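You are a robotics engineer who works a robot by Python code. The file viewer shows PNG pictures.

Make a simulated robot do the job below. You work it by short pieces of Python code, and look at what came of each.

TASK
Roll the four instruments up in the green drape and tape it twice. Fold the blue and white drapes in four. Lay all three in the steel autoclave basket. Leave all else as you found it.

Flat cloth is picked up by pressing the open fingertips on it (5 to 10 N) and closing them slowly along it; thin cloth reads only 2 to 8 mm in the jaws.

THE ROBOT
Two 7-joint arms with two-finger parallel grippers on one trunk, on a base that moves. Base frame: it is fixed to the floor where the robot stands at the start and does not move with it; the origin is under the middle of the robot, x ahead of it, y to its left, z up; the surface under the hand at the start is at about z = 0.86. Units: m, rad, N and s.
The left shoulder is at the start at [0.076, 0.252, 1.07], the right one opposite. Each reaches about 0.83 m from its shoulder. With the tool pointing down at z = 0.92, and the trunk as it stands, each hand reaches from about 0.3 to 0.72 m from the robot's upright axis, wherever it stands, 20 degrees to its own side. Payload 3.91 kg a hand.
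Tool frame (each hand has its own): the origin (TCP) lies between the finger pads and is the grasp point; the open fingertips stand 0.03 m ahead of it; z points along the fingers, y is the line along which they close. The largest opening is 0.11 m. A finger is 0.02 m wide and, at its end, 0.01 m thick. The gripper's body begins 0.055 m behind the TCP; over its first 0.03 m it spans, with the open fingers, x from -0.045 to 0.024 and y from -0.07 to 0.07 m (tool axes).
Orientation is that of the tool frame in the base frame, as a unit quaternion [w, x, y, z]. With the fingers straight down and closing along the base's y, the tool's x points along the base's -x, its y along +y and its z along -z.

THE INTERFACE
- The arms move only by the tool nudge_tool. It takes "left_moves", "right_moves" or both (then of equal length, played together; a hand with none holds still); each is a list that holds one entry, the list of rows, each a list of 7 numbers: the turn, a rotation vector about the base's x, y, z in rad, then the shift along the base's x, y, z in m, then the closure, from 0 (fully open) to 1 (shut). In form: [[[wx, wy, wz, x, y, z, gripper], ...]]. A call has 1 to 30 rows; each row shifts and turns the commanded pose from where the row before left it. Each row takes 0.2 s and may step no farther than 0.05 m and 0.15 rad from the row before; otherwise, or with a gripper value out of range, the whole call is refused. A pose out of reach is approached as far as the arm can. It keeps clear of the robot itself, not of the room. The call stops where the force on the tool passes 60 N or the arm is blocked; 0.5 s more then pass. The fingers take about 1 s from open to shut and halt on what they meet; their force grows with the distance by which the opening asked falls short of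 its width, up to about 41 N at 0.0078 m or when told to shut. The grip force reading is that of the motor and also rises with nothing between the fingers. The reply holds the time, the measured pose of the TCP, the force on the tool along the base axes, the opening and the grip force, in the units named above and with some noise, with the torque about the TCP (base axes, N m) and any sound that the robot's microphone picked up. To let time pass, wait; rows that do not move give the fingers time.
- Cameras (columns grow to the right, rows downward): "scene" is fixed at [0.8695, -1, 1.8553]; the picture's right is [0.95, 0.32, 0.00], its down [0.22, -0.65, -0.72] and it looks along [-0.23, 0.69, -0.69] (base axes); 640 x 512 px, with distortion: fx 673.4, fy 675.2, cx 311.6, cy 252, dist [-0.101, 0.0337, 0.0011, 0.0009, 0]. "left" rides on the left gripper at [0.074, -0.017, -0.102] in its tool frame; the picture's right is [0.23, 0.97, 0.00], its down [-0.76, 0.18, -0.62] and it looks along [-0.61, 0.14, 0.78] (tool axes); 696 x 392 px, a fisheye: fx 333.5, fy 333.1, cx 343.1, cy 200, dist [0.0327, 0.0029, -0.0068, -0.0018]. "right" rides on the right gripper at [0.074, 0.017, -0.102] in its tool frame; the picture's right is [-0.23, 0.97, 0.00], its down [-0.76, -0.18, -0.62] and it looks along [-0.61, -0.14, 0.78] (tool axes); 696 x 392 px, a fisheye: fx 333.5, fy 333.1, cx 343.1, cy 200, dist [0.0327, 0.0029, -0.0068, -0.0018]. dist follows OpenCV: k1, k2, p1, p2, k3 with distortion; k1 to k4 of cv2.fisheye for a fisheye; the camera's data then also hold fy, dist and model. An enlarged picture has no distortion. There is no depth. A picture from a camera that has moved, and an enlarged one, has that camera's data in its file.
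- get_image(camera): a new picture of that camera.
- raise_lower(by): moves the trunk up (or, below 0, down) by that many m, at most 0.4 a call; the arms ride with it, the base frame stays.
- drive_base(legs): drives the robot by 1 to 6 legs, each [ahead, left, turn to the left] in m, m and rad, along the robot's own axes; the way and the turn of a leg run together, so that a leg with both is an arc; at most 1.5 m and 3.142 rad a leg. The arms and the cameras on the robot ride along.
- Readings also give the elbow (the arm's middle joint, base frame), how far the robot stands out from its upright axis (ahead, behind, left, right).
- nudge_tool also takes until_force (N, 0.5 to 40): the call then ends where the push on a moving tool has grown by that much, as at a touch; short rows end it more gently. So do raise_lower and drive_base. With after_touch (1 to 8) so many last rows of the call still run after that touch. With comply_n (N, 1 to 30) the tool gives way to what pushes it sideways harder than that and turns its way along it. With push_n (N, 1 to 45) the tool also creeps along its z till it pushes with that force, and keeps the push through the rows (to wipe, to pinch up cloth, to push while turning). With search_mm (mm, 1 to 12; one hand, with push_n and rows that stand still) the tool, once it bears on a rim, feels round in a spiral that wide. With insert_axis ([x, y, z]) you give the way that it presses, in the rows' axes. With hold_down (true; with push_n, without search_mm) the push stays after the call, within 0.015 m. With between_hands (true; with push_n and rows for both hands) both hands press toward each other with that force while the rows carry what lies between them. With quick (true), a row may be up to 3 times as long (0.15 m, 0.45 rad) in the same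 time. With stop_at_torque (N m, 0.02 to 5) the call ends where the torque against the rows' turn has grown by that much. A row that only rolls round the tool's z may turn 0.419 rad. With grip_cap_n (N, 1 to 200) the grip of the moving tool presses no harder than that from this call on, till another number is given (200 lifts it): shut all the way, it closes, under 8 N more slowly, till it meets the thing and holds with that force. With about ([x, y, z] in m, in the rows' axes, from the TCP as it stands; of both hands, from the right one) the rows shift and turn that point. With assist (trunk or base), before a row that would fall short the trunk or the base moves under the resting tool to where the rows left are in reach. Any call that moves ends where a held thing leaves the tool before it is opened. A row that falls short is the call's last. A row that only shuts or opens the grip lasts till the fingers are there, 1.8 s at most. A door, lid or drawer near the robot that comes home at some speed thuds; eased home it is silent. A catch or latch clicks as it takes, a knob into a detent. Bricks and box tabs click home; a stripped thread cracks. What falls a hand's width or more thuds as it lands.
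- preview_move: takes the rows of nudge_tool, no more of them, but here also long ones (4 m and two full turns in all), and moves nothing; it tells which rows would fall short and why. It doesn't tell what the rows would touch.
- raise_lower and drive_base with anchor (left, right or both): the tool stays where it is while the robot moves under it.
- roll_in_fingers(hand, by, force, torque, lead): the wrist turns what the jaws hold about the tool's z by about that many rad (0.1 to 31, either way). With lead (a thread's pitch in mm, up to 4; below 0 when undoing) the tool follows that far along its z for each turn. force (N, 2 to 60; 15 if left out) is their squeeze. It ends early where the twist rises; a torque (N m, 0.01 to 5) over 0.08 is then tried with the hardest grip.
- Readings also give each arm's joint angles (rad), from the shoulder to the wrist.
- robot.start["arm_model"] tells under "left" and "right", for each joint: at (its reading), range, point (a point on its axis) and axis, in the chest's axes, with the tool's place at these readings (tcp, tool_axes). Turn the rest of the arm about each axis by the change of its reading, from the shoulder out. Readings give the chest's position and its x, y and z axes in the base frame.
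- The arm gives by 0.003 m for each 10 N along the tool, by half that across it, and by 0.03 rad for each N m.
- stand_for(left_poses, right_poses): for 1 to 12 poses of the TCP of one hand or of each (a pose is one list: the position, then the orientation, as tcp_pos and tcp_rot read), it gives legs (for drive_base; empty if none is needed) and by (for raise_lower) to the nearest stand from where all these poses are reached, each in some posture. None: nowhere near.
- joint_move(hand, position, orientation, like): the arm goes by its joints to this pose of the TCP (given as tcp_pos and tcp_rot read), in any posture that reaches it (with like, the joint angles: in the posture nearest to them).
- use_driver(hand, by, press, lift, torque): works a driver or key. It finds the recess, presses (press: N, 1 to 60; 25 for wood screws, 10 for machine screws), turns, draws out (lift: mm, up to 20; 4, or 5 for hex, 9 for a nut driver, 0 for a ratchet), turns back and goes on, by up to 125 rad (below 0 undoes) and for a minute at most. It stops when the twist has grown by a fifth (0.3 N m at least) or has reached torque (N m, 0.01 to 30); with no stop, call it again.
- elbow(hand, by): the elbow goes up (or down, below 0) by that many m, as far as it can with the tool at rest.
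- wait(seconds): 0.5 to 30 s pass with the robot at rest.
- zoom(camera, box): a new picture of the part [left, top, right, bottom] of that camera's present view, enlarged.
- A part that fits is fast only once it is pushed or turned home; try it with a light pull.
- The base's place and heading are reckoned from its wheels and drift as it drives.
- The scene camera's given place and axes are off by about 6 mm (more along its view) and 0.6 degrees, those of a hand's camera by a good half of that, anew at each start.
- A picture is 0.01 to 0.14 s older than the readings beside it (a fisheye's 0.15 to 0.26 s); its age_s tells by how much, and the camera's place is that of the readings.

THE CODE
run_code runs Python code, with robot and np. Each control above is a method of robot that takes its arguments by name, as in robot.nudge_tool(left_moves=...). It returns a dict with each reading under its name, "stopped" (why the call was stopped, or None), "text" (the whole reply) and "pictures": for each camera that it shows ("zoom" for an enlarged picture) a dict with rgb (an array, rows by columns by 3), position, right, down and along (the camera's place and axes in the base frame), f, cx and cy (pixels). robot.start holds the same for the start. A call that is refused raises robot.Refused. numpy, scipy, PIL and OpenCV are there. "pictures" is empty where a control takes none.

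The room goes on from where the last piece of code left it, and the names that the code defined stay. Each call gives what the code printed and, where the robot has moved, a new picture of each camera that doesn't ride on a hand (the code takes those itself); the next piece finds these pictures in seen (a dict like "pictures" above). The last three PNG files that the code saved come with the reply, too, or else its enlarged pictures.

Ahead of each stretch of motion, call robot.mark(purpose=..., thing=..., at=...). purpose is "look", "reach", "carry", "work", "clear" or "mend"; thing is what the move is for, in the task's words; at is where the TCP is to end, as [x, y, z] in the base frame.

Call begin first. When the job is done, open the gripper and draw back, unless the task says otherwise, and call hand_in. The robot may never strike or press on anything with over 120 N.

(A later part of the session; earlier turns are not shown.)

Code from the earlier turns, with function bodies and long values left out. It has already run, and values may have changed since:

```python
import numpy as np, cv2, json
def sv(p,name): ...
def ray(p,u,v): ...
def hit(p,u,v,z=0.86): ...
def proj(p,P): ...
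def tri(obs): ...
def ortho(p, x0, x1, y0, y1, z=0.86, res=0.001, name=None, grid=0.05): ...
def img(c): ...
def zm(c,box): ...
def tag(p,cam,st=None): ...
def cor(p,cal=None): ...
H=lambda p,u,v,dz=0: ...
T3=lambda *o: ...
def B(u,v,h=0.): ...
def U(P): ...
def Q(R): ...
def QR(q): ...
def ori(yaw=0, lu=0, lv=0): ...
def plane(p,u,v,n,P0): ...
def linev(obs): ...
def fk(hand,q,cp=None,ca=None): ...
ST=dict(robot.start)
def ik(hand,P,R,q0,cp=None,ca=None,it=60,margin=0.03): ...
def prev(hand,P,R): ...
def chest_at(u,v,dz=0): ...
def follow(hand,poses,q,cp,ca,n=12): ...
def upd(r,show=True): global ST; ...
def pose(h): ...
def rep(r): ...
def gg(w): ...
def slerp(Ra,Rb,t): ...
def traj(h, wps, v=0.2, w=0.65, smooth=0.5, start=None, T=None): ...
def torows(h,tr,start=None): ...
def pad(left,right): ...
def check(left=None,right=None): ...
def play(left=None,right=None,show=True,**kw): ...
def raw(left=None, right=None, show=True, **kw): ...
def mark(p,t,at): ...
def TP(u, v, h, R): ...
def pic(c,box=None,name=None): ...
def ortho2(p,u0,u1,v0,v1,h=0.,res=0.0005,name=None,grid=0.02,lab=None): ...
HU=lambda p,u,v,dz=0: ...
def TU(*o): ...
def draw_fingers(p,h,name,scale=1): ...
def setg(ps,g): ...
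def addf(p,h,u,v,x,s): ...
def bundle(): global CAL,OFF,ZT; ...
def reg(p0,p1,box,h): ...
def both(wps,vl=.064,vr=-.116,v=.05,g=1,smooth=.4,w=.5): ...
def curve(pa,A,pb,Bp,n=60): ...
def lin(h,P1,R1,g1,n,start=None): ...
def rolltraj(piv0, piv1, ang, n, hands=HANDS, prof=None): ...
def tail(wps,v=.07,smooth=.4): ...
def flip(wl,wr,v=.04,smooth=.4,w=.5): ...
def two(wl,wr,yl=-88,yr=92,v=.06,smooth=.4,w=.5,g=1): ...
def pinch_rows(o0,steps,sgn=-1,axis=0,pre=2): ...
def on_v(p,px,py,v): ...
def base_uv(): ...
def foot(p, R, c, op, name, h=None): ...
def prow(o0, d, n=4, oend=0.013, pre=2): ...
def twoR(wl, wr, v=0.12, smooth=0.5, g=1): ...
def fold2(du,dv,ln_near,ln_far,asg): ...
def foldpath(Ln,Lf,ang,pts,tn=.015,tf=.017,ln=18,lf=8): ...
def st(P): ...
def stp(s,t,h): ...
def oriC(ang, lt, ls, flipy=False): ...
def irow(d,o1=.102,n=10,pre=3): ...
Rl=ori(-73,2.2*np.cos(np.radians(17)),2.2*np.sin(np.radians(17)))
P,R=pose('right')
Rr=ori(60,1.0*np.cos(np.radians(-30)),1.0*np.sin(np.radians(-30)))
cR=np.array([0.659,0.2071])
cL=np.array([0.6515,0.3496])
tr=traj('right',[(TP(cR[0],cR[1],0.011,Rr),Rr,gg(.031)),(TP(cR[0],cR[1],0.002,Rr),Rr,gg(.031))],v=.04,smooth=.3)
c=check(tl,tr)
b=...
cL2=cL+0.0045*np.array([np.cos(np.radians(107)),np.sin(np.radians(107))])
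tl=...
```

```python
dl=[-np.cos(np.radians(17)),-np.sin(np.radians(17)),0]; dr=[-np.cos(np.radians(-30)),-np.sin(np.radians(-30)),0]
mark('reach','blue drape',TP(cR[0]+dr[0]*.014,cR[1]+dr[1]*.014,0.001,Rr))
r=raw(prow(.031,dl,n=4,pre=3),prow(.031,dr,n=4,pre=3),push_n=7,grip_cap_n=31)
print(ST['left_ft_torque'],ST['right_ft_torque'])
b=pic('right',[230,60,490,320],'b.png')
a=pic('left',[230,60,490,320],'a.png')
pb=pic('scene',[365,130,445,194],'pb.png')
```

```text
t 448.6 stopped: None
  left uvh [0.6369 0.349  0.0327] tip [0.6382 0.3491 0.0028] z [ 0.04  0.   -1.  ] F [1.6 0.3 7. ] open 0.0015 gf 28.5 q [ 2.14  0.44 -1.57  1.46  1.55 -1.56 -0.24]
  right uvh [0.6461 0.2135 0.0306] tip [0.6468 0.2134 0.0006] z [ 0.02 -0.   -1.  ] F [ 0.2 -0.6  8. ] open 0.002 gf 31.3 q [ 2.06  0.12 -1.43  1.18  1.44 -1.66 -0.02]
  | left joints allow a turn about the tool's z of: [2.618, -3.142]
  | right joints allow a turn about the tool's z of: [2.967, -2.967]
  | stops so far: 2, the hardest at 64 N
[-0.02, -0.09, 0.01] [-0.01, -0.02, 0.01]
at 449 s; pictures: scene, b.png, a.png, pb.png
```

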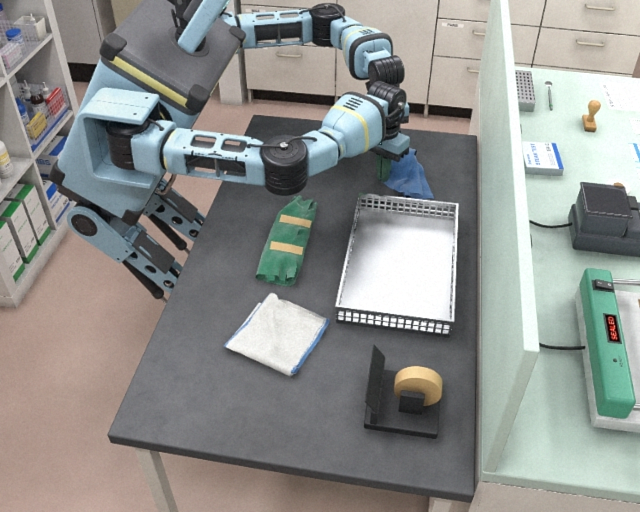

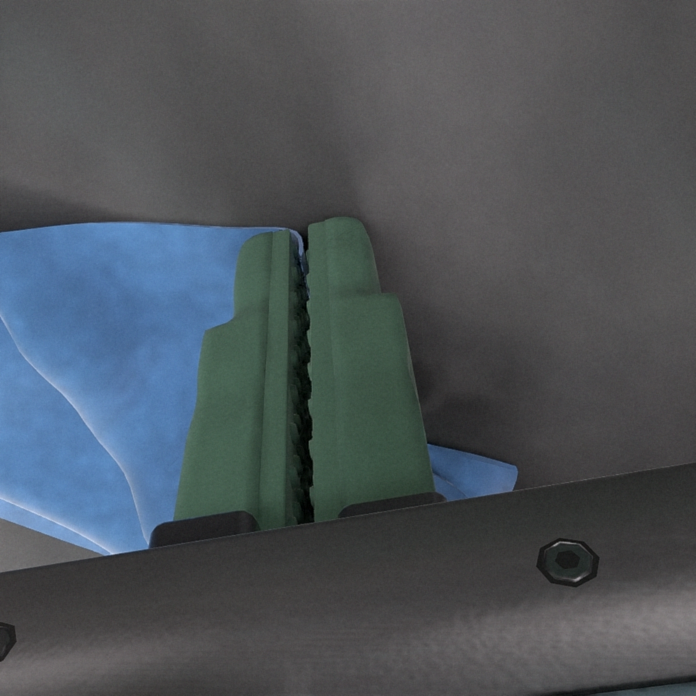

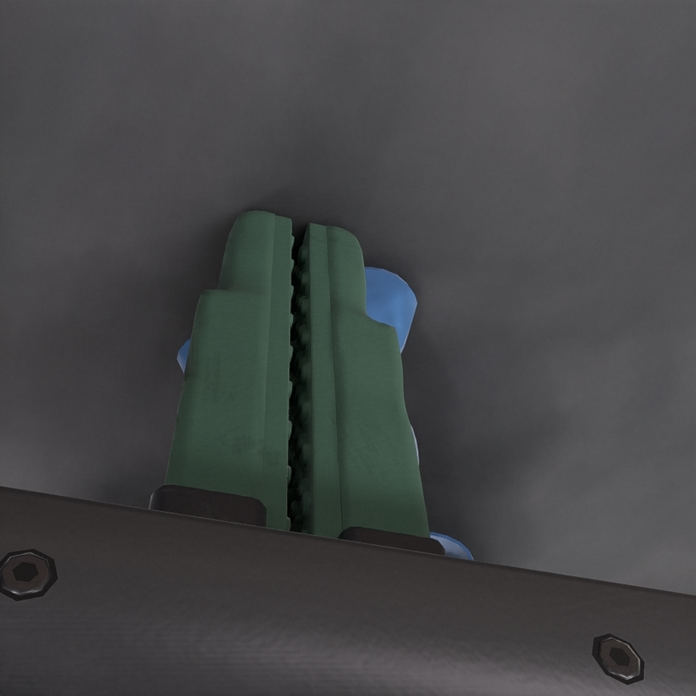

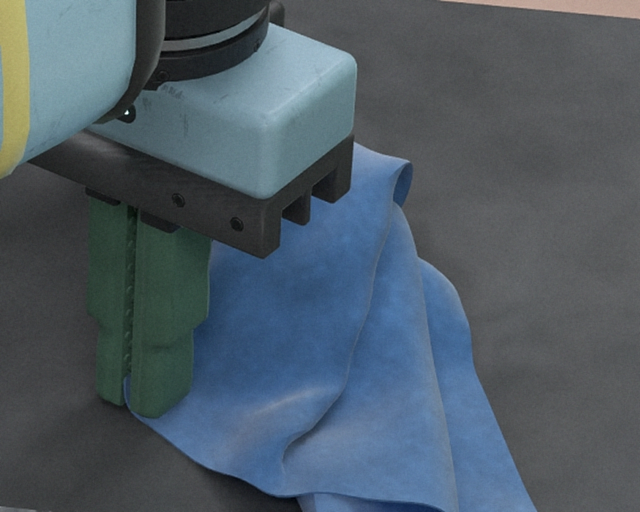

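```python
wl=[(0.637,0.351,0.03,ori(-75,3)),(0.62,0.385,0.12,ori(-88,8))]
wr=[(0.645,0.211,0.03,ori(64,2)),(0.62,0.185,0.12,ori(88,8))]
tl,tr=twoR(wl,wr,v=.1)
c=check(tl,tr); print(c)
if c.startswith('every'):
    mark('work','blue drape',TP(0.62,0.185,0.12,ori(88,8)))
    r=play(tl,tr)
    b=pic('right',None,'b.png'); a=pic('left',None,'a.png')
    pb=pic('scene',[330,70,490,198],'pb.png')
```

```text
every row is in reach
t 450.8 stopped: None
  left uvh [0.6147 0.3854 0.146 ] tip [0.6186 0.3856 0.1163] z [ 0.13  0.01 -0.99] F [ 0.2  0.4 -1.1] open 0.0015 gf 28.5 q [ 2.31  0.57 -1.48  1.62  1.62 -1.7  -0.46]
  right uvh [0.6163 0.1851 0.1465] tip [0.6203 0.1851 0.1168] z [ 0.13 -0.   -0.99] F [-0.4 -0.6  0. ] open 0.002 gf 31.2 q [ 2.22  0.26 -1.35  1.44  1.51 -1.78 -0.38]
  | left joints allow a turn about the tool's z of: [2.443, -3.491]
  | right joints allow a turn about the tool's z of: [3.316, -2.618]
  | stops so far: 2, the hardest at 64 N
at 451 s; pictures: scene, b.png, a.png, pb.png
```

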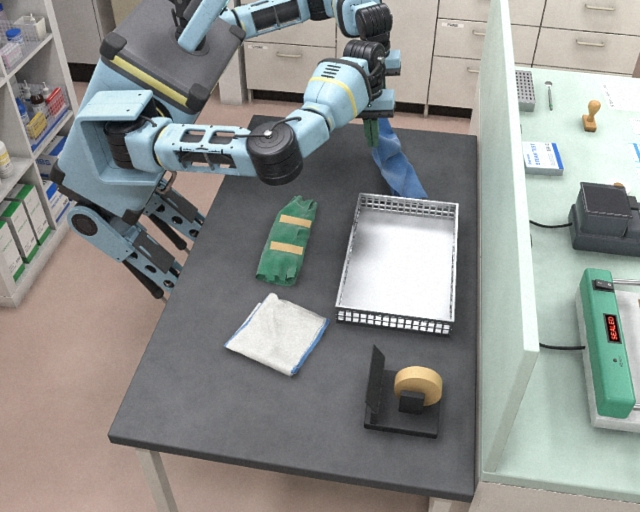

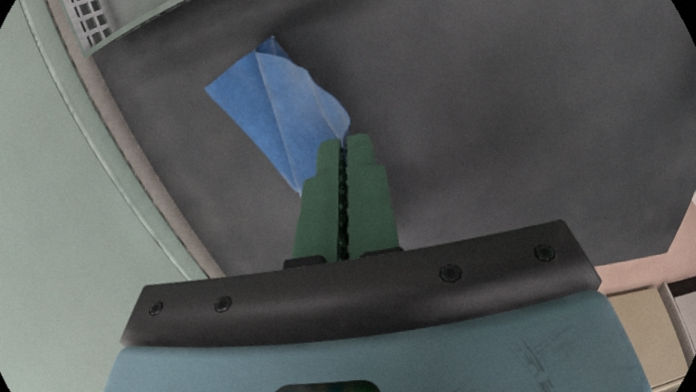

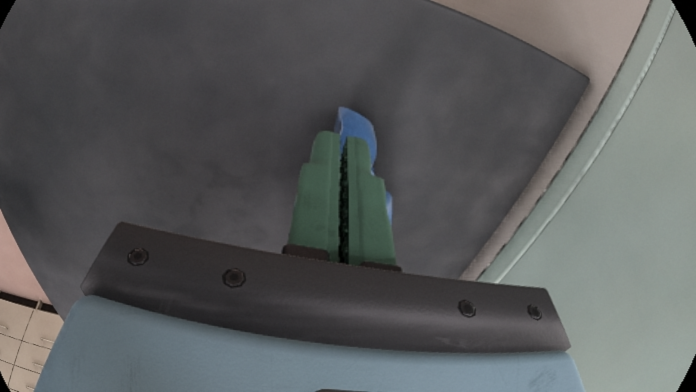

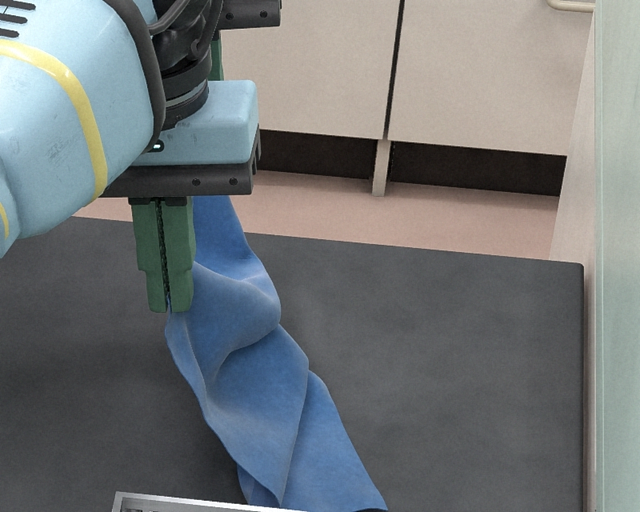

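```python
wl=[(0.615,0.40,0.22,ori(-90,14)),(0.61,0.409,0.33,ori(-90,22))]
wr=[(0.615,0.175,0.22,ori(90,14)),(0.61,0.165,0.33,ori(90,22))]
tl,tr=twoR(wl,wr,v=.16)
c=check(tl,tr); print(c)
if c.startswith('every'):
    mark('work','blue drape',TP(0.61,0.165,0.33,ori(90,22)))
    r=play(tl,tr)
    b=pic('right',None,'b.png'); a=pic('left',None,'a.png')
    pb=pic('scene',[280,10,520,202],'pb.png')
```

```text
every row is in reach
t 453.6 stopped: None
  left uvh [0.5984 0.4092 0.3571] tip [0.6098 0.4094 0.3294] z [ 0.38  0.   -0.92] F [-0.8  0.3 -0.9] open 0.0015 gf 27.8 q [ 2.66  0.55 -1.34  1.48  1.66 -1.89 -0.61]
  right uvh [0.5991 0.1649 0.3582] tip [0.6103 0.1648 0.3304] z [ 0.37 -0.   -0.93] F [-0.4 -0.4  0. ] open 0.002 gf 31.8 q [ 2.66  0.26 -1.34  1.3   1.65 -1.86 -0.5 ]
  | left joints allow a turn about the tool's z of: [2.269, -3.665]
  | right joints allow a turn about the tool's z of: [3.491, -2.443]
  | stops so far: 2, the hardest at 64 N
at 454 s; pictures: scene, b.png, a.png, pb.png
```

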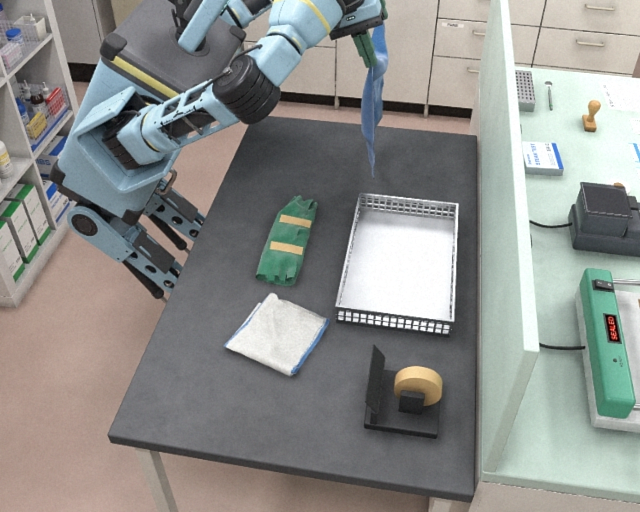

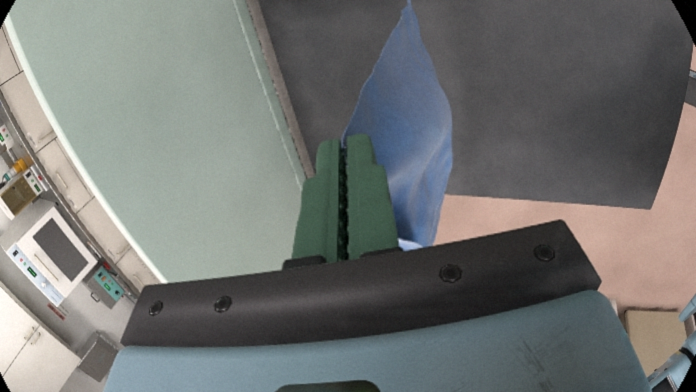

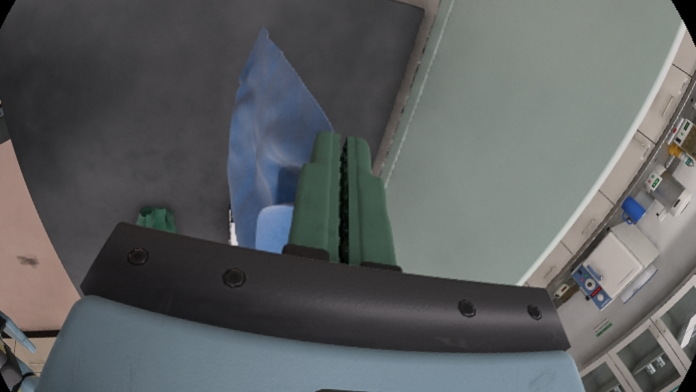

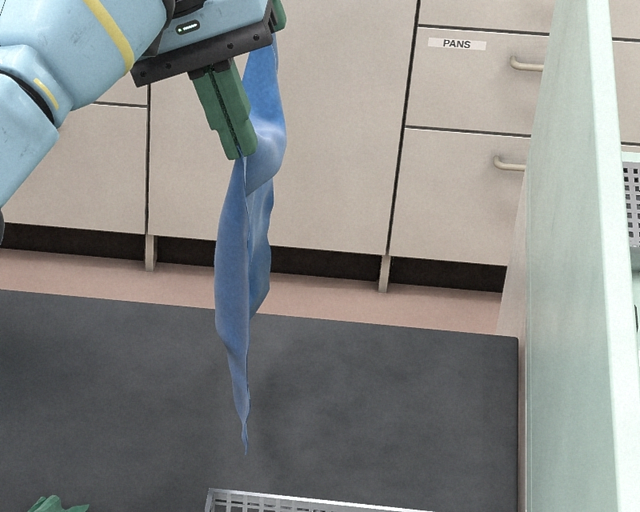

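```python
b=pic('right',[250,0,570,320],'b.png'); a=pic('left',[150,0,470,320],'a.png')
pb=pic('scene',[330,10,420,82],'pb.png')
pb2=pic('scene',[330,110,420,182])
```

```text
at 454 s; pictures: b.png, a.png, pb.png
```

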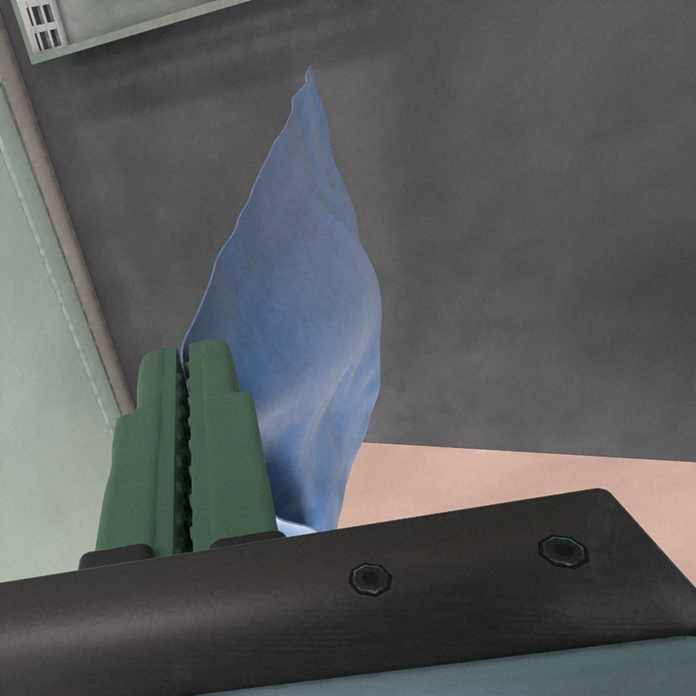

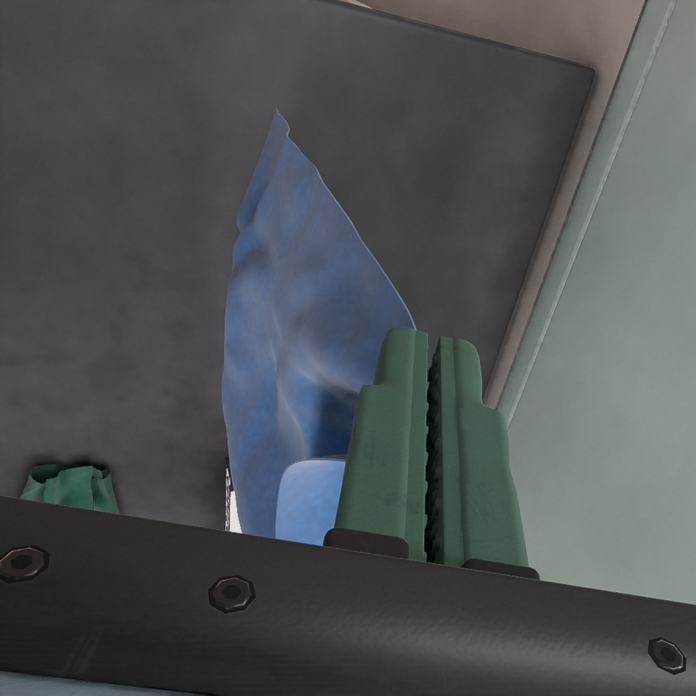

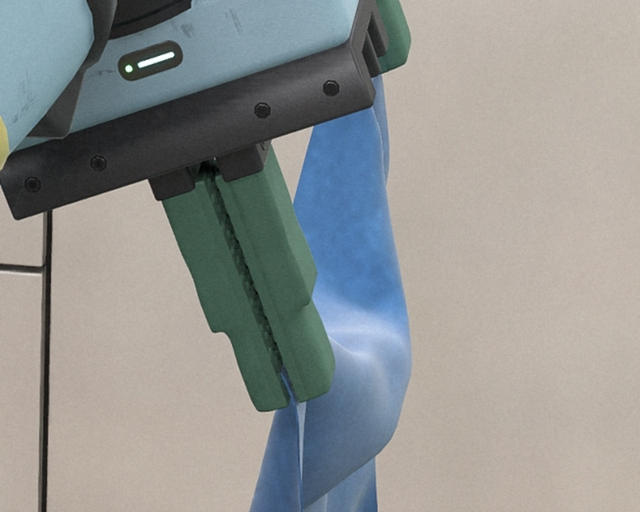

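```python
sv(pb2,'pb2.png')
g=np.asarray(pb2['rgb']).astype(int); m=(g[...,2]-g[...,0]>25); ys,xs=np.nonzero(m); k=ys.argmax(); print(xs[k],ys[k])
print('right low corner',TU((b,309,67),(pb2,xs[k],ys[k])))
for v in (.41,.42,.43): print('left low',on_v(a,277,110,v))
```

```text
305 498
right low corner (array([0.6297, 0.1297, 0.061 ]), array([0.0021, 0.0021]))
left low [0.6204 0.41   0.068 ]
left low [0.6105 0.42   0.1189]
left low [0.6007 0.43   0.1697]
at 454 s; pictures: pb2.png
```

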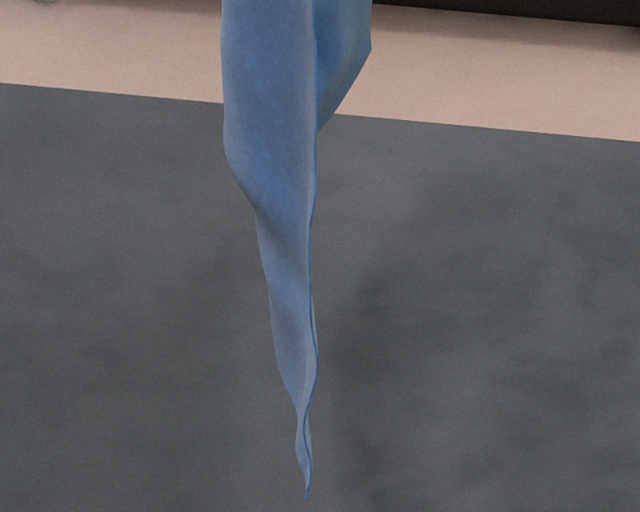

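```python
path=[(0.625,0.30,22),(0.622,0.277,22),(0.565,0.247,20),(0.405,0.10,8)]
vl=[0.421,0.426,0.427,0.427]; vr=[0.166,0.168,0.168,0.168]
wl=[(u,v,h,ori(-90,l)) for (u,h,l),v in zip(path,vl)]
wr=[(u,v,h,ori(90,l)) for (u,h,l),v in zip(path,vr)]
tl,tr=twoR(wl,wr,v=.11)
c=check(tl,tr); print(c)
if c.startswith('every'):
    mark('work','blue drape',TP(*wr[-1]))
    r=play(tl,tr)
    b=pic('right',None,'b.png'); a=pic('left',None,'a.png')
    pb=pic('scene',[250,80,430,224],'pb.png')
```

```text
every row is in reach
t 458.3 stopped: None
  left uvh [0.4011 0.4272 0.1297] tip [0.4052 0.4271 0.1   ] z [ 0.14 -0.   -0.99] F [-0.1  0.2 -1. ] open 0.0015 gf 28.0 q [ 2.37  0.93 -1.4   2.46  1.81 -1.68 -0.  ]
  right uvh [0.4011 0.1684 0.1291] tip [0.4053 0.1682 0.0994] z [ 0.14 -0.01 -0.99] F [-0.5 -0.3  0.2] open 0.002 gf 31.0 q [ 2.35  0.43 -1.41  2.26  1.76 -1.67  0.26]
  | left joints allow a turn about the tool's z of: [2.967, -2.967]
  | right joints allow a turn about the tool's z of: [2.793, -3.316]
  | stops so far: 2, the hardest at 64 N
at 458 s; pictures: scene, b.png, a.png, pb.png
```

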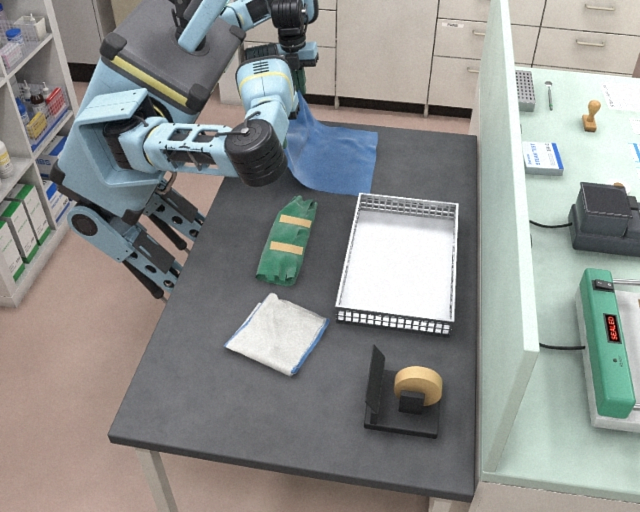

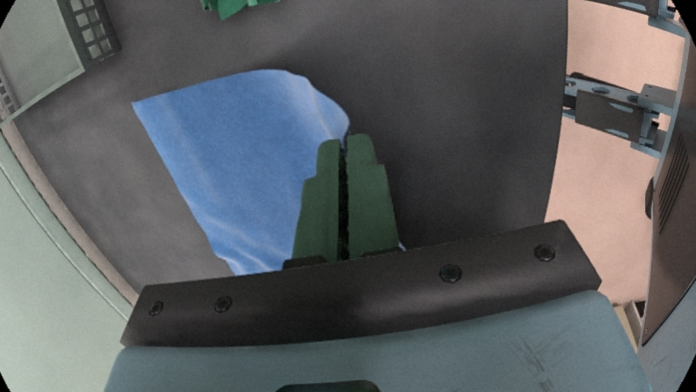

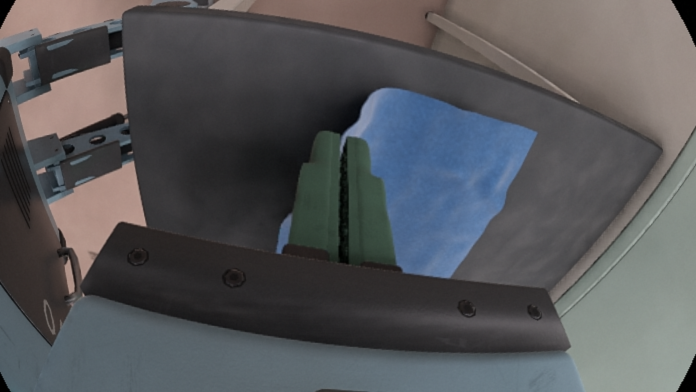

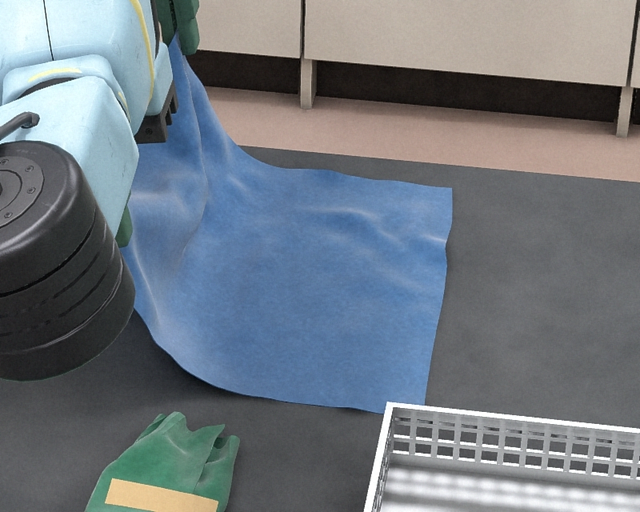

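```python
print('far right',HU(b,132,103,.001),'edge',HU(b,200,81,.001),HU(b,260,69,.003),HU(b,231,270,.001))
print('far left',HU(a,537,132,.001),HU(pb,452,187,.001),'edge',HU(a,455,108,.002),HU(a,390,87,.003),HU(a,452,276,.001))
print('scene far edge',HU(pb,426,403,.001),HU(pb,438,320,.001),'right edge',HU(pb,385,413,.001),HU(pb,260,396,.001))
```

```text
far right [0.6147 0.1354 0.001 ] edge [0.5331 0.1374 0.001 ] [0.4785 0.1412 0.003 ] [0.6154 0.3661 0.001 ]
far left [0.6075 0.4233 0.001 ] [0.6103 0.4221 0.001 ] edge [0.512 0.425 0.002] [0.4538 0.4302 0.003 ] [0.6149 0.2114 0.001 ]
scene far edge [0.6209 0.1559 0.001 ] [0.6185 0.2514 0.001 ] right edge [0.5949 0.1407 0.001 ] [0.5086 0.1455 0.001 ]
at 458 s; pictures: none, as the robot has not moved
```

```python
path=[(0.473,0.098,-5),(0.55,0.062,-18),(0.586,0.03,-26),(0.598,0.014,-28)]
wl=[(u-0.003*k/3,v,h,ori(-90,l)) for k,((u,h,l),v) in enumerate(zip(path,[0.423,0.419,0.417,0.417]))]
wr=[(u+0.004*k/3,v,h,ori(90,l)) for k,((u,h,l),v) in enumerate(zip(path,[0.160,0.152,0.149,0.149]))]
tl,tr=twoR(wl,wr,v=.09)
c=check(tl,tr); print(c)
if c.startswith('every'):
    mark('work','blue drape',TP(*wr[-1]))
    r=play(tl,tr)
    b=pic('right',[170,0,520,350],'b.png'); a=pic('left',[170,0,520,350],'a.png')
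    pb=pic('scene',[280,105,410,209],'pb.png')
```

```text
every row is in reach
t 462.1 stopped: None
  left uvh [0.609  0.4156 0.0412] tip [0.5949 0.4156 0.0147] z [-0.47 -0.   -0.88] F [ 0.   0.1 -1.1] open 0.0015 gf 27.8 q [ 2.15  0.44 -1.63  1.15  1.94 -1.89 -0.8 ]
  right uvh [0.6162 0.1493 0.04  ] tip [0.6022 0.1493 0.0135] z [-0.47  0.   -0.88] F [-0.4 -0.1  0.2] open 0.002 gf 31.2 q [ 2.12  0.14 -1.58  0.91  1.92 -1.91 -0.76]
  | left joints allow a turn about the tool's z of: [2.094, -4.014]
  | right joints allow a turn about the tool's z of: [4.014, -2.269]
  | stops so far: 2, the hardest at 64 N
at 462 s; pictures: scene, b.png, a.png, pb.png
```

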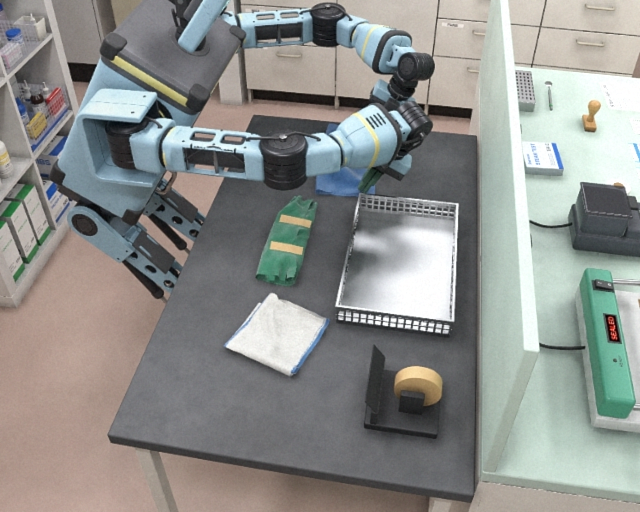

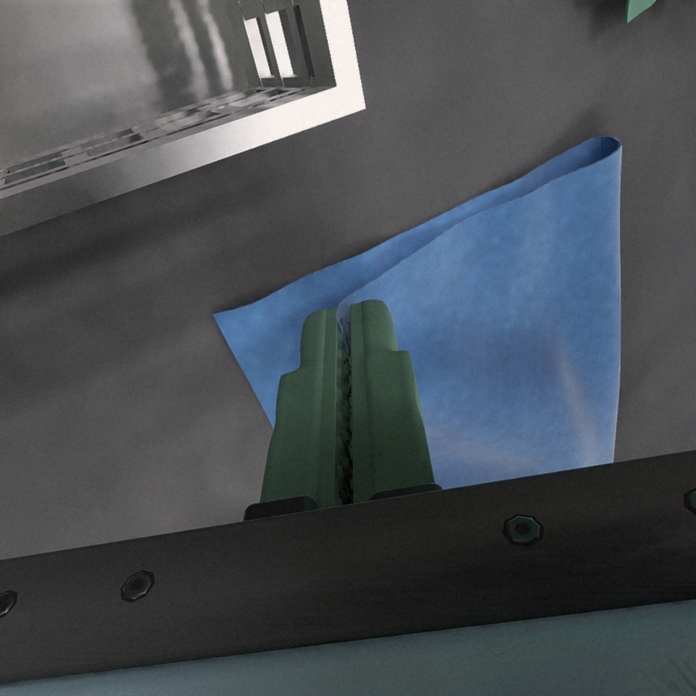

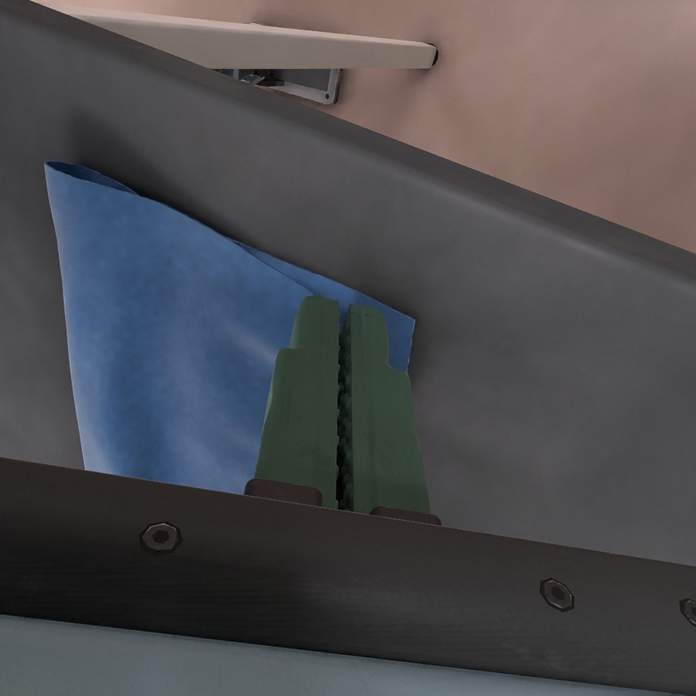

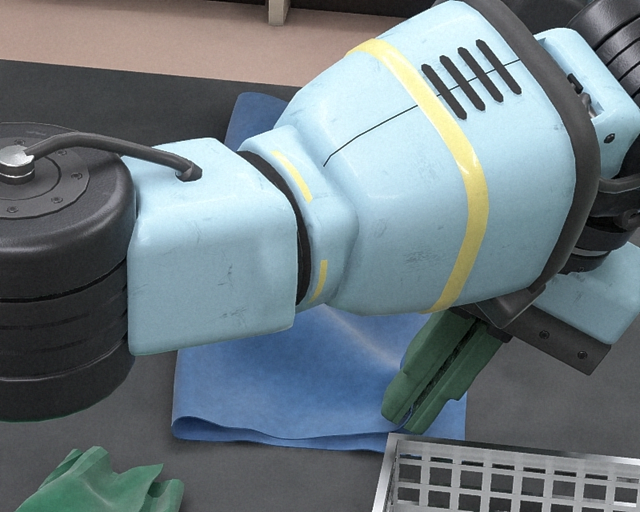

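```python
print('far right',HU(b,213,314,.001),'crease',HU(b,621,145,.005),HU(b,613,460,.005))
print('far left',HU(a,415,320,.001),'crease',HU(a,45,163,.005),HU(a,84,470,.005))
print('scene',HU(pb,466,440,.001),HU(pb,172,425,.005),HU(pb,240,95,.005))
```

```text
far right [0.635  0.1318 0.001 ] crease [0.49   0.1342 0.005 ] [0.4773 0.2918 0.005 ]
far left [0.6116 0.4222 0.001 ] crease [0.4702 0.4194 0.005 ] [0.4738 0.2672 0.005 ]
scene [0.6324 0.1531 0.001 ] [0.49   0.1368 0.005 ] [0.476  0.4342 0.005 ]
at 462 s; pictures: none, as the robot has not moved
```

```python
wl=[(0.599,0.417,0.011,ori(-90,-28))]; wr=[(0.622,0.146,0.010,ori(90,-27))]
tl,tr=twoR(wl,wr,v=.03,smooth=.3)
c=check(tl,tr); print(c)
if c.startswith('every'):
    mark('work','blue drape',TP(*wr[-1]))
    r=play(tl,tr)
    b=pic('right',[170,0,520,350],'b.png'); a=pic('left',[170,0,520,350],'a.png')
    pb=pic('scene',[280,105,410,209],'pb.png')
```

```text
every row is in reach
t 463.5 stopped: None
  left uvh [0.6125 0.4176 0.0365] tip [0.5983 0.4178 0.0101] z [-0.47  0.01 -0.88] F [ 0.1  0.2 -1.1] open 0.0015 gf 28.4 q [ 2.14  0.42 -1.64  1.12  1.94 -1.9  -0.82]
  right uvh [0.6353 0.1459 0.0374] tip [0.6216 0.146  0.0108] z [-0.46  0.   -0.89] F [-0.5 -0.4  0. ] open 0.002 gf 30.8 q [ 2.12  0.08 -1.59  0.75  1.88 -1.92 -0.86]
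  | left joints allow a turn about the tool's z of: [2.094, -4.014]
  | right joints allow a turn about the tool's z of: [4.014, -2.094]
  | stops so far: 2, the hardest at 64 N
at 463 s; pictures: scene, b.png, a.png, pb.png
```

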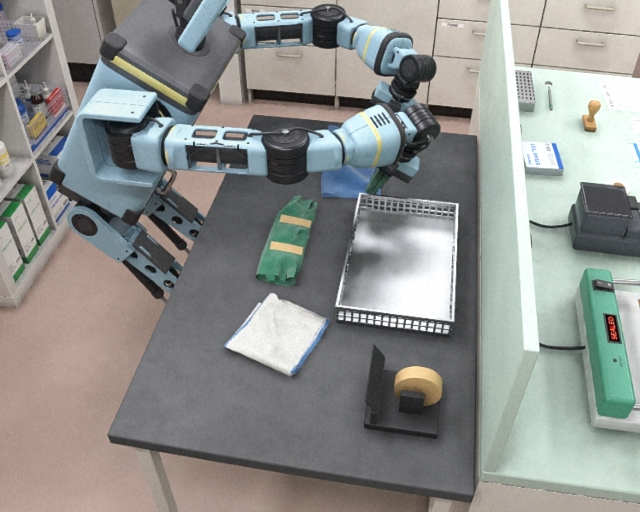

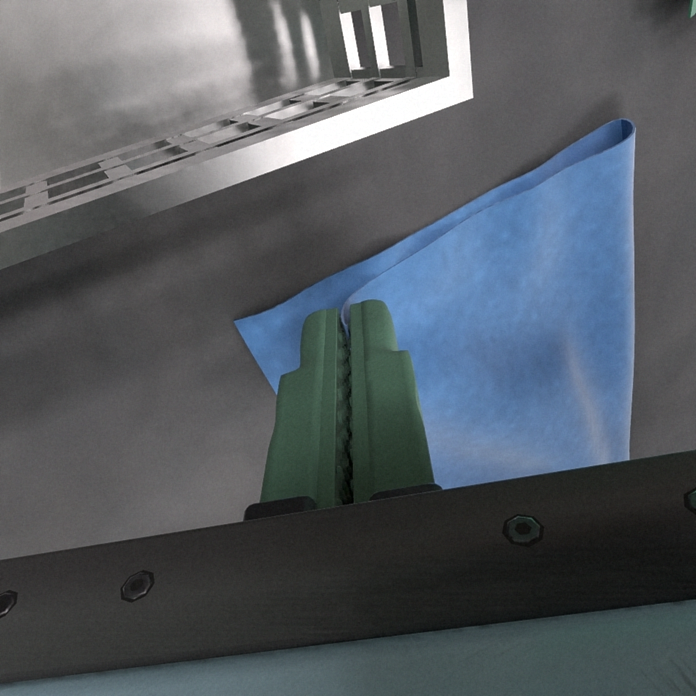

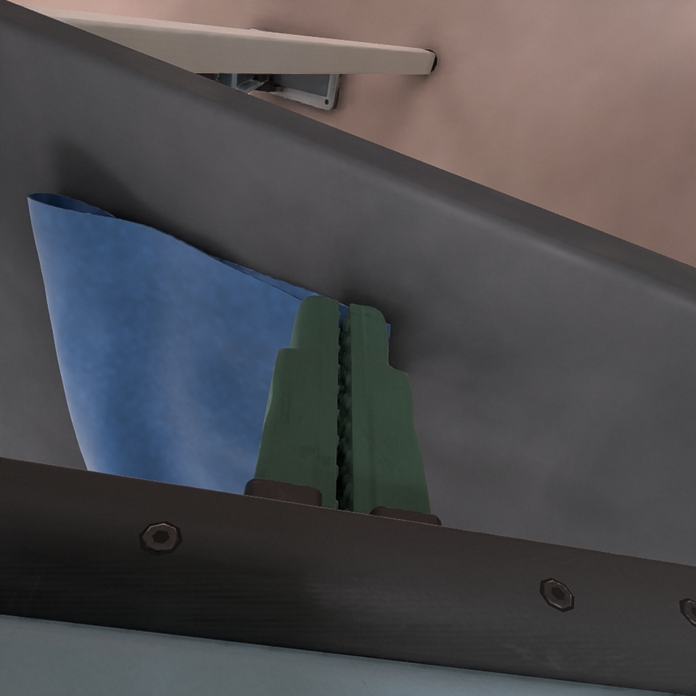

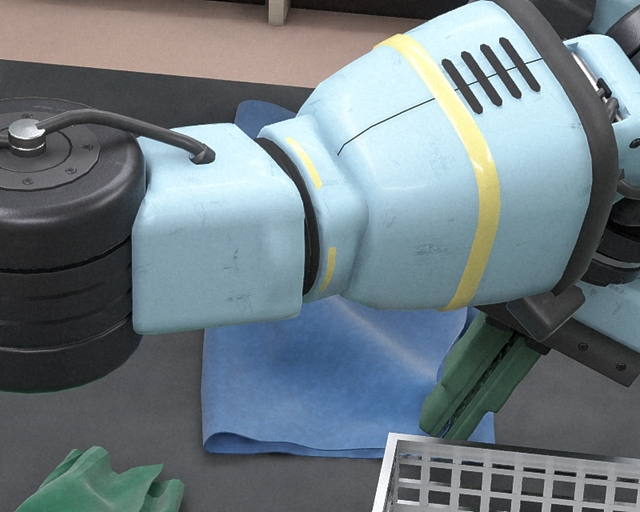

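```python
print('far right',HU(b,234,321,.001),'crease',HU(b,634,126,.005),HU(b,630,458,.005))
print('far left',HU(a,391,324,.001),'crease',HU(a,27,197,.005),HU(a,88,470,.005))
ang=6.5; a_=np.radians(ang); et=np.array([np.cos(a_),np.sin(a_)]); es=np.array([-np.sin(a_),np.cos(a_)])
Rn=np.array([0.503,0.122]); Rf=np.array([0.633,0.135]); LnB=np.array([0.468,0.412]); LfB=np.array([0.608,0.422])
def fold_variant(dirn,near,ln,lf,lvs,ss=(0.012,0.012,0.06,0.13,0.20,0.235),hs=(0.04,0.003,0.06,0.09,0.05,0.012)):
    N,F,sg=(Rn,Rf,1) if dirn=='r2l' else (LnB,LfB,-1)
    wn=[(*(N+0.015*et+sg*s*es),h,oriC(ang,ln,sg*l)) for s,h,l in zip(ss,hs,lvs)]
    wf=[(*(F-0.012*et+sg*s*es),h,oriC(ang,lf,sg*l,True)) for s,h,l in zip(ss,hs,lvs)]
    if near=='left':
        pre_l=(0.56,0.36,0.10,ori(-45,0)); pre_r=(0.63,0.15,0.10,ori(135,0)); wl,wr=[pre_l]+wn,[pre_r]+wf
    else:
        pre_l=(0.62,0.42,0.10,ori(-135,0)); pre_r=(0.56,0.2,0.10,ori(45,0)); wl,wr=[pre_l]+wf,[pre_r]+wn
    return twoR(wl,wr,v=.15)
for dirn in('r2l','l2r'):
    for near in('left','right'):
        tl,tr=fold_variant(dirn,near,10,6,(2,2,2,0,0,0))
        print(dirn,near,len(tl),check(tl,tr)[:600]); print()
```

```text
far right [0.6501 0.1316 0.001 ] crease [0.5089 0.1249 0.005 ] [0.4891 0.2891 0.005 ]
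far left [0.6097 0.4221 0.001 ] crease [0.4665 0.4076 0.005 ] [0.4858 0.2788 0.005 ]
r2l left 29 every row is in reach

r2l right 30 every row is in reach

l2r left 30 right hand would fall short: row 16, 17, 18 (row 16: the arm would meet the robot's body; short by 0.015 m and 0.052 rad; another posture of the arm reaches the last pose; with assist the robot looks for a place from which the rows are in reach)

l2r right 28 right hand would fall short: row 17 (row 17: the arm would meet the robot's body; short by 0.011 m and 0.035 rad; another posture of the arm reaches the last pose; with assist the robot looks for a place from which the rows are in reach)
at 463 s; pictures: scene
```

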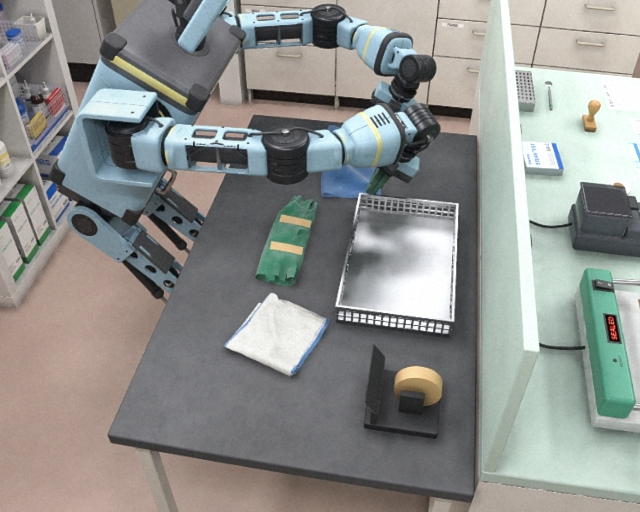

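```python
ss=(0.012,0.012,0.06,0.13,0.21,0.262)
for near in('left','right'):
    for ln,lf in((4,2),(10,6),(18,12)):
        for e in(0,-10,-18):
            tl,tr=fold_variant('r2l',near,ln,lf,(2,2,2,e*.3,e*.7,e),ss=ss)
            print(near,ln,lf,e,len(tl),check(tl,tr)[:170])
```

```text
left 4 2 0 29 right hand would fall short: row 17, 18, 19, 28, 29 (row 17: the arm would meet the other arm; short by 0.01 m and 0.035 rad; no clear posture reaches the last pose from 
left 4 2 -10 30 right hand would fall short: row 18, 27, 28, 29, 30 (row 18: the arm would meet the other arm; short by 0.008 m and 0.0 rad; no clear posture reaches the last pose from h
left 4 2 -18 30 left hand would fall short: row 17 (row 17: the arm would meet the other arm; short by 0.004 m and 0.017 rad; another posture of the arm reaches the last pose; with assis
left 10 6 0 29 right hand would fall short: row 27, 28, 29 (row 27: the arm would meet the robot's body; short by 0.009 m and 0.0 rad; no clear posture reaches the last pose from here; 
left 10 6 -10 30 right hand would fall short: row 27, 28, 29, 30 (row 27: the arm would meet the robot's body; short by 0.024 m and 0.017 rad; no clear posture reaches the last pose from 
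left 10 6 -18 30 right hand would fall short: row 26, 27, 28, 29, 30 (row 26: the arm would meet the robot's body; short by 0.016 m and 0.017 rad; no clear posture reaches the last pose f
left 18 12 0 30 right hand would fall short: row 29 (row 29: the arm would meet the robot's body; short by 0.008 m and 0.0 rad; no clear posture reaches the last pose from here; it does 
left 18 12 -10 30 right hand would fall short: row 27, 28, 29, 30 (row 27: the arm would meet the robot's body; short by 0.009 m and 0.0 rad; no clear posture reaches the last pose from he
left 18 12 -18 30 right hand would fall short: row 26, 27, 28, 29, 30 (row 26: the arm would meet the robot's body; short by 0.006 m and 0.0 rad; no clear posture reaches the last pose fro
right 4 2 0 31 left hand would fall short: row 12 (row 12: the arm would meet the other arm; short by 0.02 m and 0.0 rad; another posture of the arm reaches the last pose; with assist t
right 4 2 -10 31 right hand would fall short: row 11, 12, 15, 16 (row 11: the arm would meet the other arm; short by 0.021 m and 0.017 rad; no clear posture reaches the last pose from her
right 4 2 -18 31 right hand would fall short: row 11, 12, 15, 16 (row 11: the arm would meet the other arm; short by 0.024 m and 0.017 rad; no clear posture reaches the last pose from her
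right 10 6 0 31 every row is in reach
right 10 6 -10 31 right hand would fall short: row 15, 16 (row 15: the arm would meet the robot's body; short by 0.024 m and 0.017 rad; no clear posture reaches the last pose from here; it
right 10 6 -18 31 right hand would fall short: row 15, 16 (row 15: the arm would meet the robot's body; short by 0.033 m and 0.052 rad; no clear posture reaches the last pose from here; it
right 18 12 0 31 every row is in reach
right 18 12 -10 31 right hand would fall short: row 16 (row 16: the arm would meet the robot's body; short by 0.021 m and 0.017 rad; the last pose is in reach with the trunk moved by 0.1 m;
right 18 12 -18 31 right hand would fall short: row 15, 16 (row 15: the arm would meet the robot's body; short by 0.049 m and 0.07 rad; no clear posture reaches the last pose from here; it
at 463 s; pictures: scene
```

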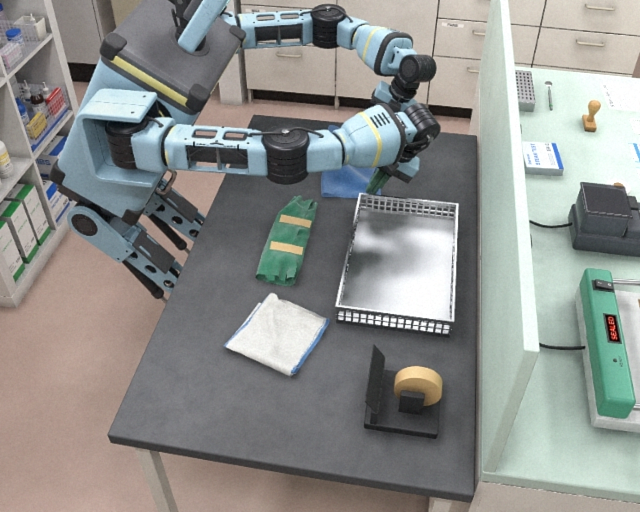

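```python
ang=6.0; a_=np.radians(ang); et=np.array([np.cos(a_),np.sin(a_)]); es=np.array([-np.sin(a_),np.cos(a_)])
LnB=np.array([0.4665,0.4076]); LfB=np.array([0.6097,0.4221])
def l2r(ln,lf,en,ef,tn=.02,tf=.014,upto=99):
    ss=(0.012,0.012,0.003,0.055,0.135,0.215,0.265); hs=(0.04,0.003,0.003,0.07,0.098,0.06,0.015); k=(0,0,0,0.0,0.25,0.7,1)
    wn=[(*(LnB+tn*et-s*es),h,oriC(ang,ln,-1.5*(1-q)+en*q)) for s,h,q in zip(ss,hs,k)]
    wf=[(*(LfB-tf*et-s*es),h,oriC(ang,lf,-1.5*(1-q)+ef*q,True)) for s,h,q in zip(ss,hs,k)]
    wl=[(0.615,0.42,0.07,ori(-120,-10))]+wf; wr=[(0.57,0.24,0.08,ori(45,0))]+wn
    return wl[:upto],wr[:upto]
for ln,lf in((10,4),(14,4),(18,6),(22,8)):
    wl,wr=l2r(ln,lf,22,6,upto=4); print(ln,lf,'pick',check(*twoR(wl,wr,v=.15))[:200])
    wl,wr=l2r(ln,lf,22,6); print(ln,lf,'all',check(*twoR(wl,wr,v=.15))[:200])
```

```text
10 4 pick right hand would fall short: row 16, 17 (row 16: the arm would meet the robot's body; short by 0.01 m and 0.017 rad; the last pose is in reach with the trunk moved by 0.05 m; with assist the robot loo
10 4 all right hand would fall short: row 16 (row 16: the arm would meet the robot's body; short by 0.01 m and 0.017 rad; another posture of the arm reaches the last pose; with assist the robot looks for a pla
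14 4 pick right hand would fall short: row 16 (row 16: the arm would meet the robot's body; short by 0.009 m and 0.017 rad; the last pose is in reach with the trunk moved by 0.05 m; with assist the robot looks 
14 4 all every row is in reach
18 6 pick right hand would fall short: row 17 (row 17: the arm would meet the robot's body; short by 0.013 m and 0.0 rad; the last pose is in reach with the trunk moved by 0.05 m; with assist the robot looks fo
18 6 all every row is in reach
22 8 pick right hand would fall short: row 18 (row 18: the arm would meet the robot's body; short by 0.005 m and 0.0 rad; another posture of the arm reaches the last pose; with assist the robot looks for a plac
22 8 all every row is in reach
at 463 s; pictures: scene
```

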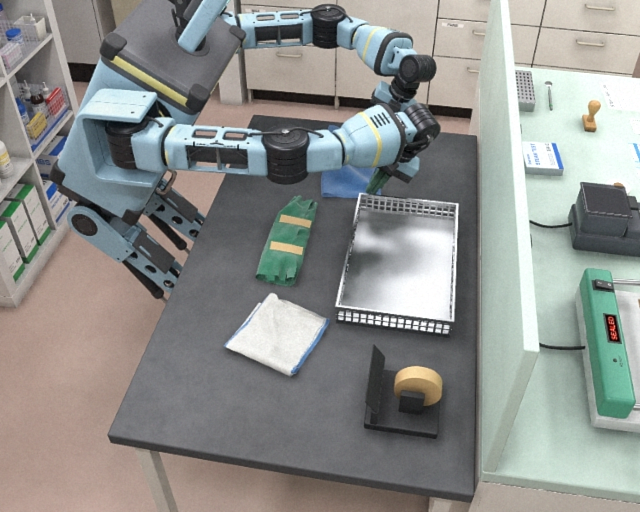

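```python
g=gg(.022)
tl=traj('left',[(TP(0.606,0.418,0.016,ori(-90,-28)),ori(-90,-28),g,.02),(TP(0.617,0.419,0.035,ori(-90,-20)),ori(-90,-20),gg(.031),.06)],smooth=.3)
tr=traj('right',[(TP(0.629,0.146,0.016,ori(90,-27)),ori(90,-27),g,.02),(TP(0.640,0.146,0.035,ori(90,-19)),ori(90,-19),gg(.031),.06)],smooth=.3,T=len(tl)*.2)
c=check(tl,tr); print(c)
if c.startswith('every'):
    mark('clear','blue drape',TP(0.640,0.146,0.085,ori(90,-19)))
    r=play(tl,tr)
    r=upd(robot.raise_lower(by=0.05))
    b=pic('right',[120,0,512,392],'b.png'); a=pic('left',[150,0,542,392],'a.png')
    pb=pic('scene',[280,105,410,209],'pb.png')
    print(U(ST['chest position']))
```

```text
every row is in reach
t 465.3 stopped: None
  left uvh [0.6274 0.4186 0.0637] tip [0.6173 0.4186 0.0355] z [-0.34  0.   -0.94] F [ 0.   0.3 -1.4] open 0.0321 gf 0.1 q [ 2.2   0.46 -1.61  1.19  1.87 -1.84 -0.8 ]
  right uvh [0.6502 0.1465 0.0633] tip [0.6404 0.1466 0.035 ] z [-0.32  0.   -0.95] F [-0.4 -0.2  0.1] open 0.0295 gf 0.0 q [ 2.17  0.12 -1.57  0.84  1.83 -1.85 -0.82]
  | left joints allow a turn about the tool's z of: [2.094, -4.014]
  | right joints allow a turn about the tool's z of: [3.84, -2.094]
  | stops so far: 2, the hardest at 64 N
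t 466.5 stopped: None
  left uvh [0.6285 0.4196 0.1125] tip [0.6181 0.4196 0.0844] z [-0.34 -0.   -0.94] F [ 0.3 -0.1 -0.9] open 0.0321 gf 0.0 q [ 1.98  0.42 -1.3   1.12  1.64 -2.01 -0.8 ]
  right uvh [0.6503 0.1457 0.1114] tip [0.6406 0.1458 0.0831] z [-0.33  0.   -0.95] F [-0.2 -0.2  0.1] open 0.0295 gf 0.0 q [ 1.98  0.06 -1.22  0.76  1.48 -2.01 -0.86]
  | stops so far: 2, the hardest at 64 N
[0.0989 0.2369 0.2712]
at 467 s; pictures: scene, b.png, a.png, pb.png
```

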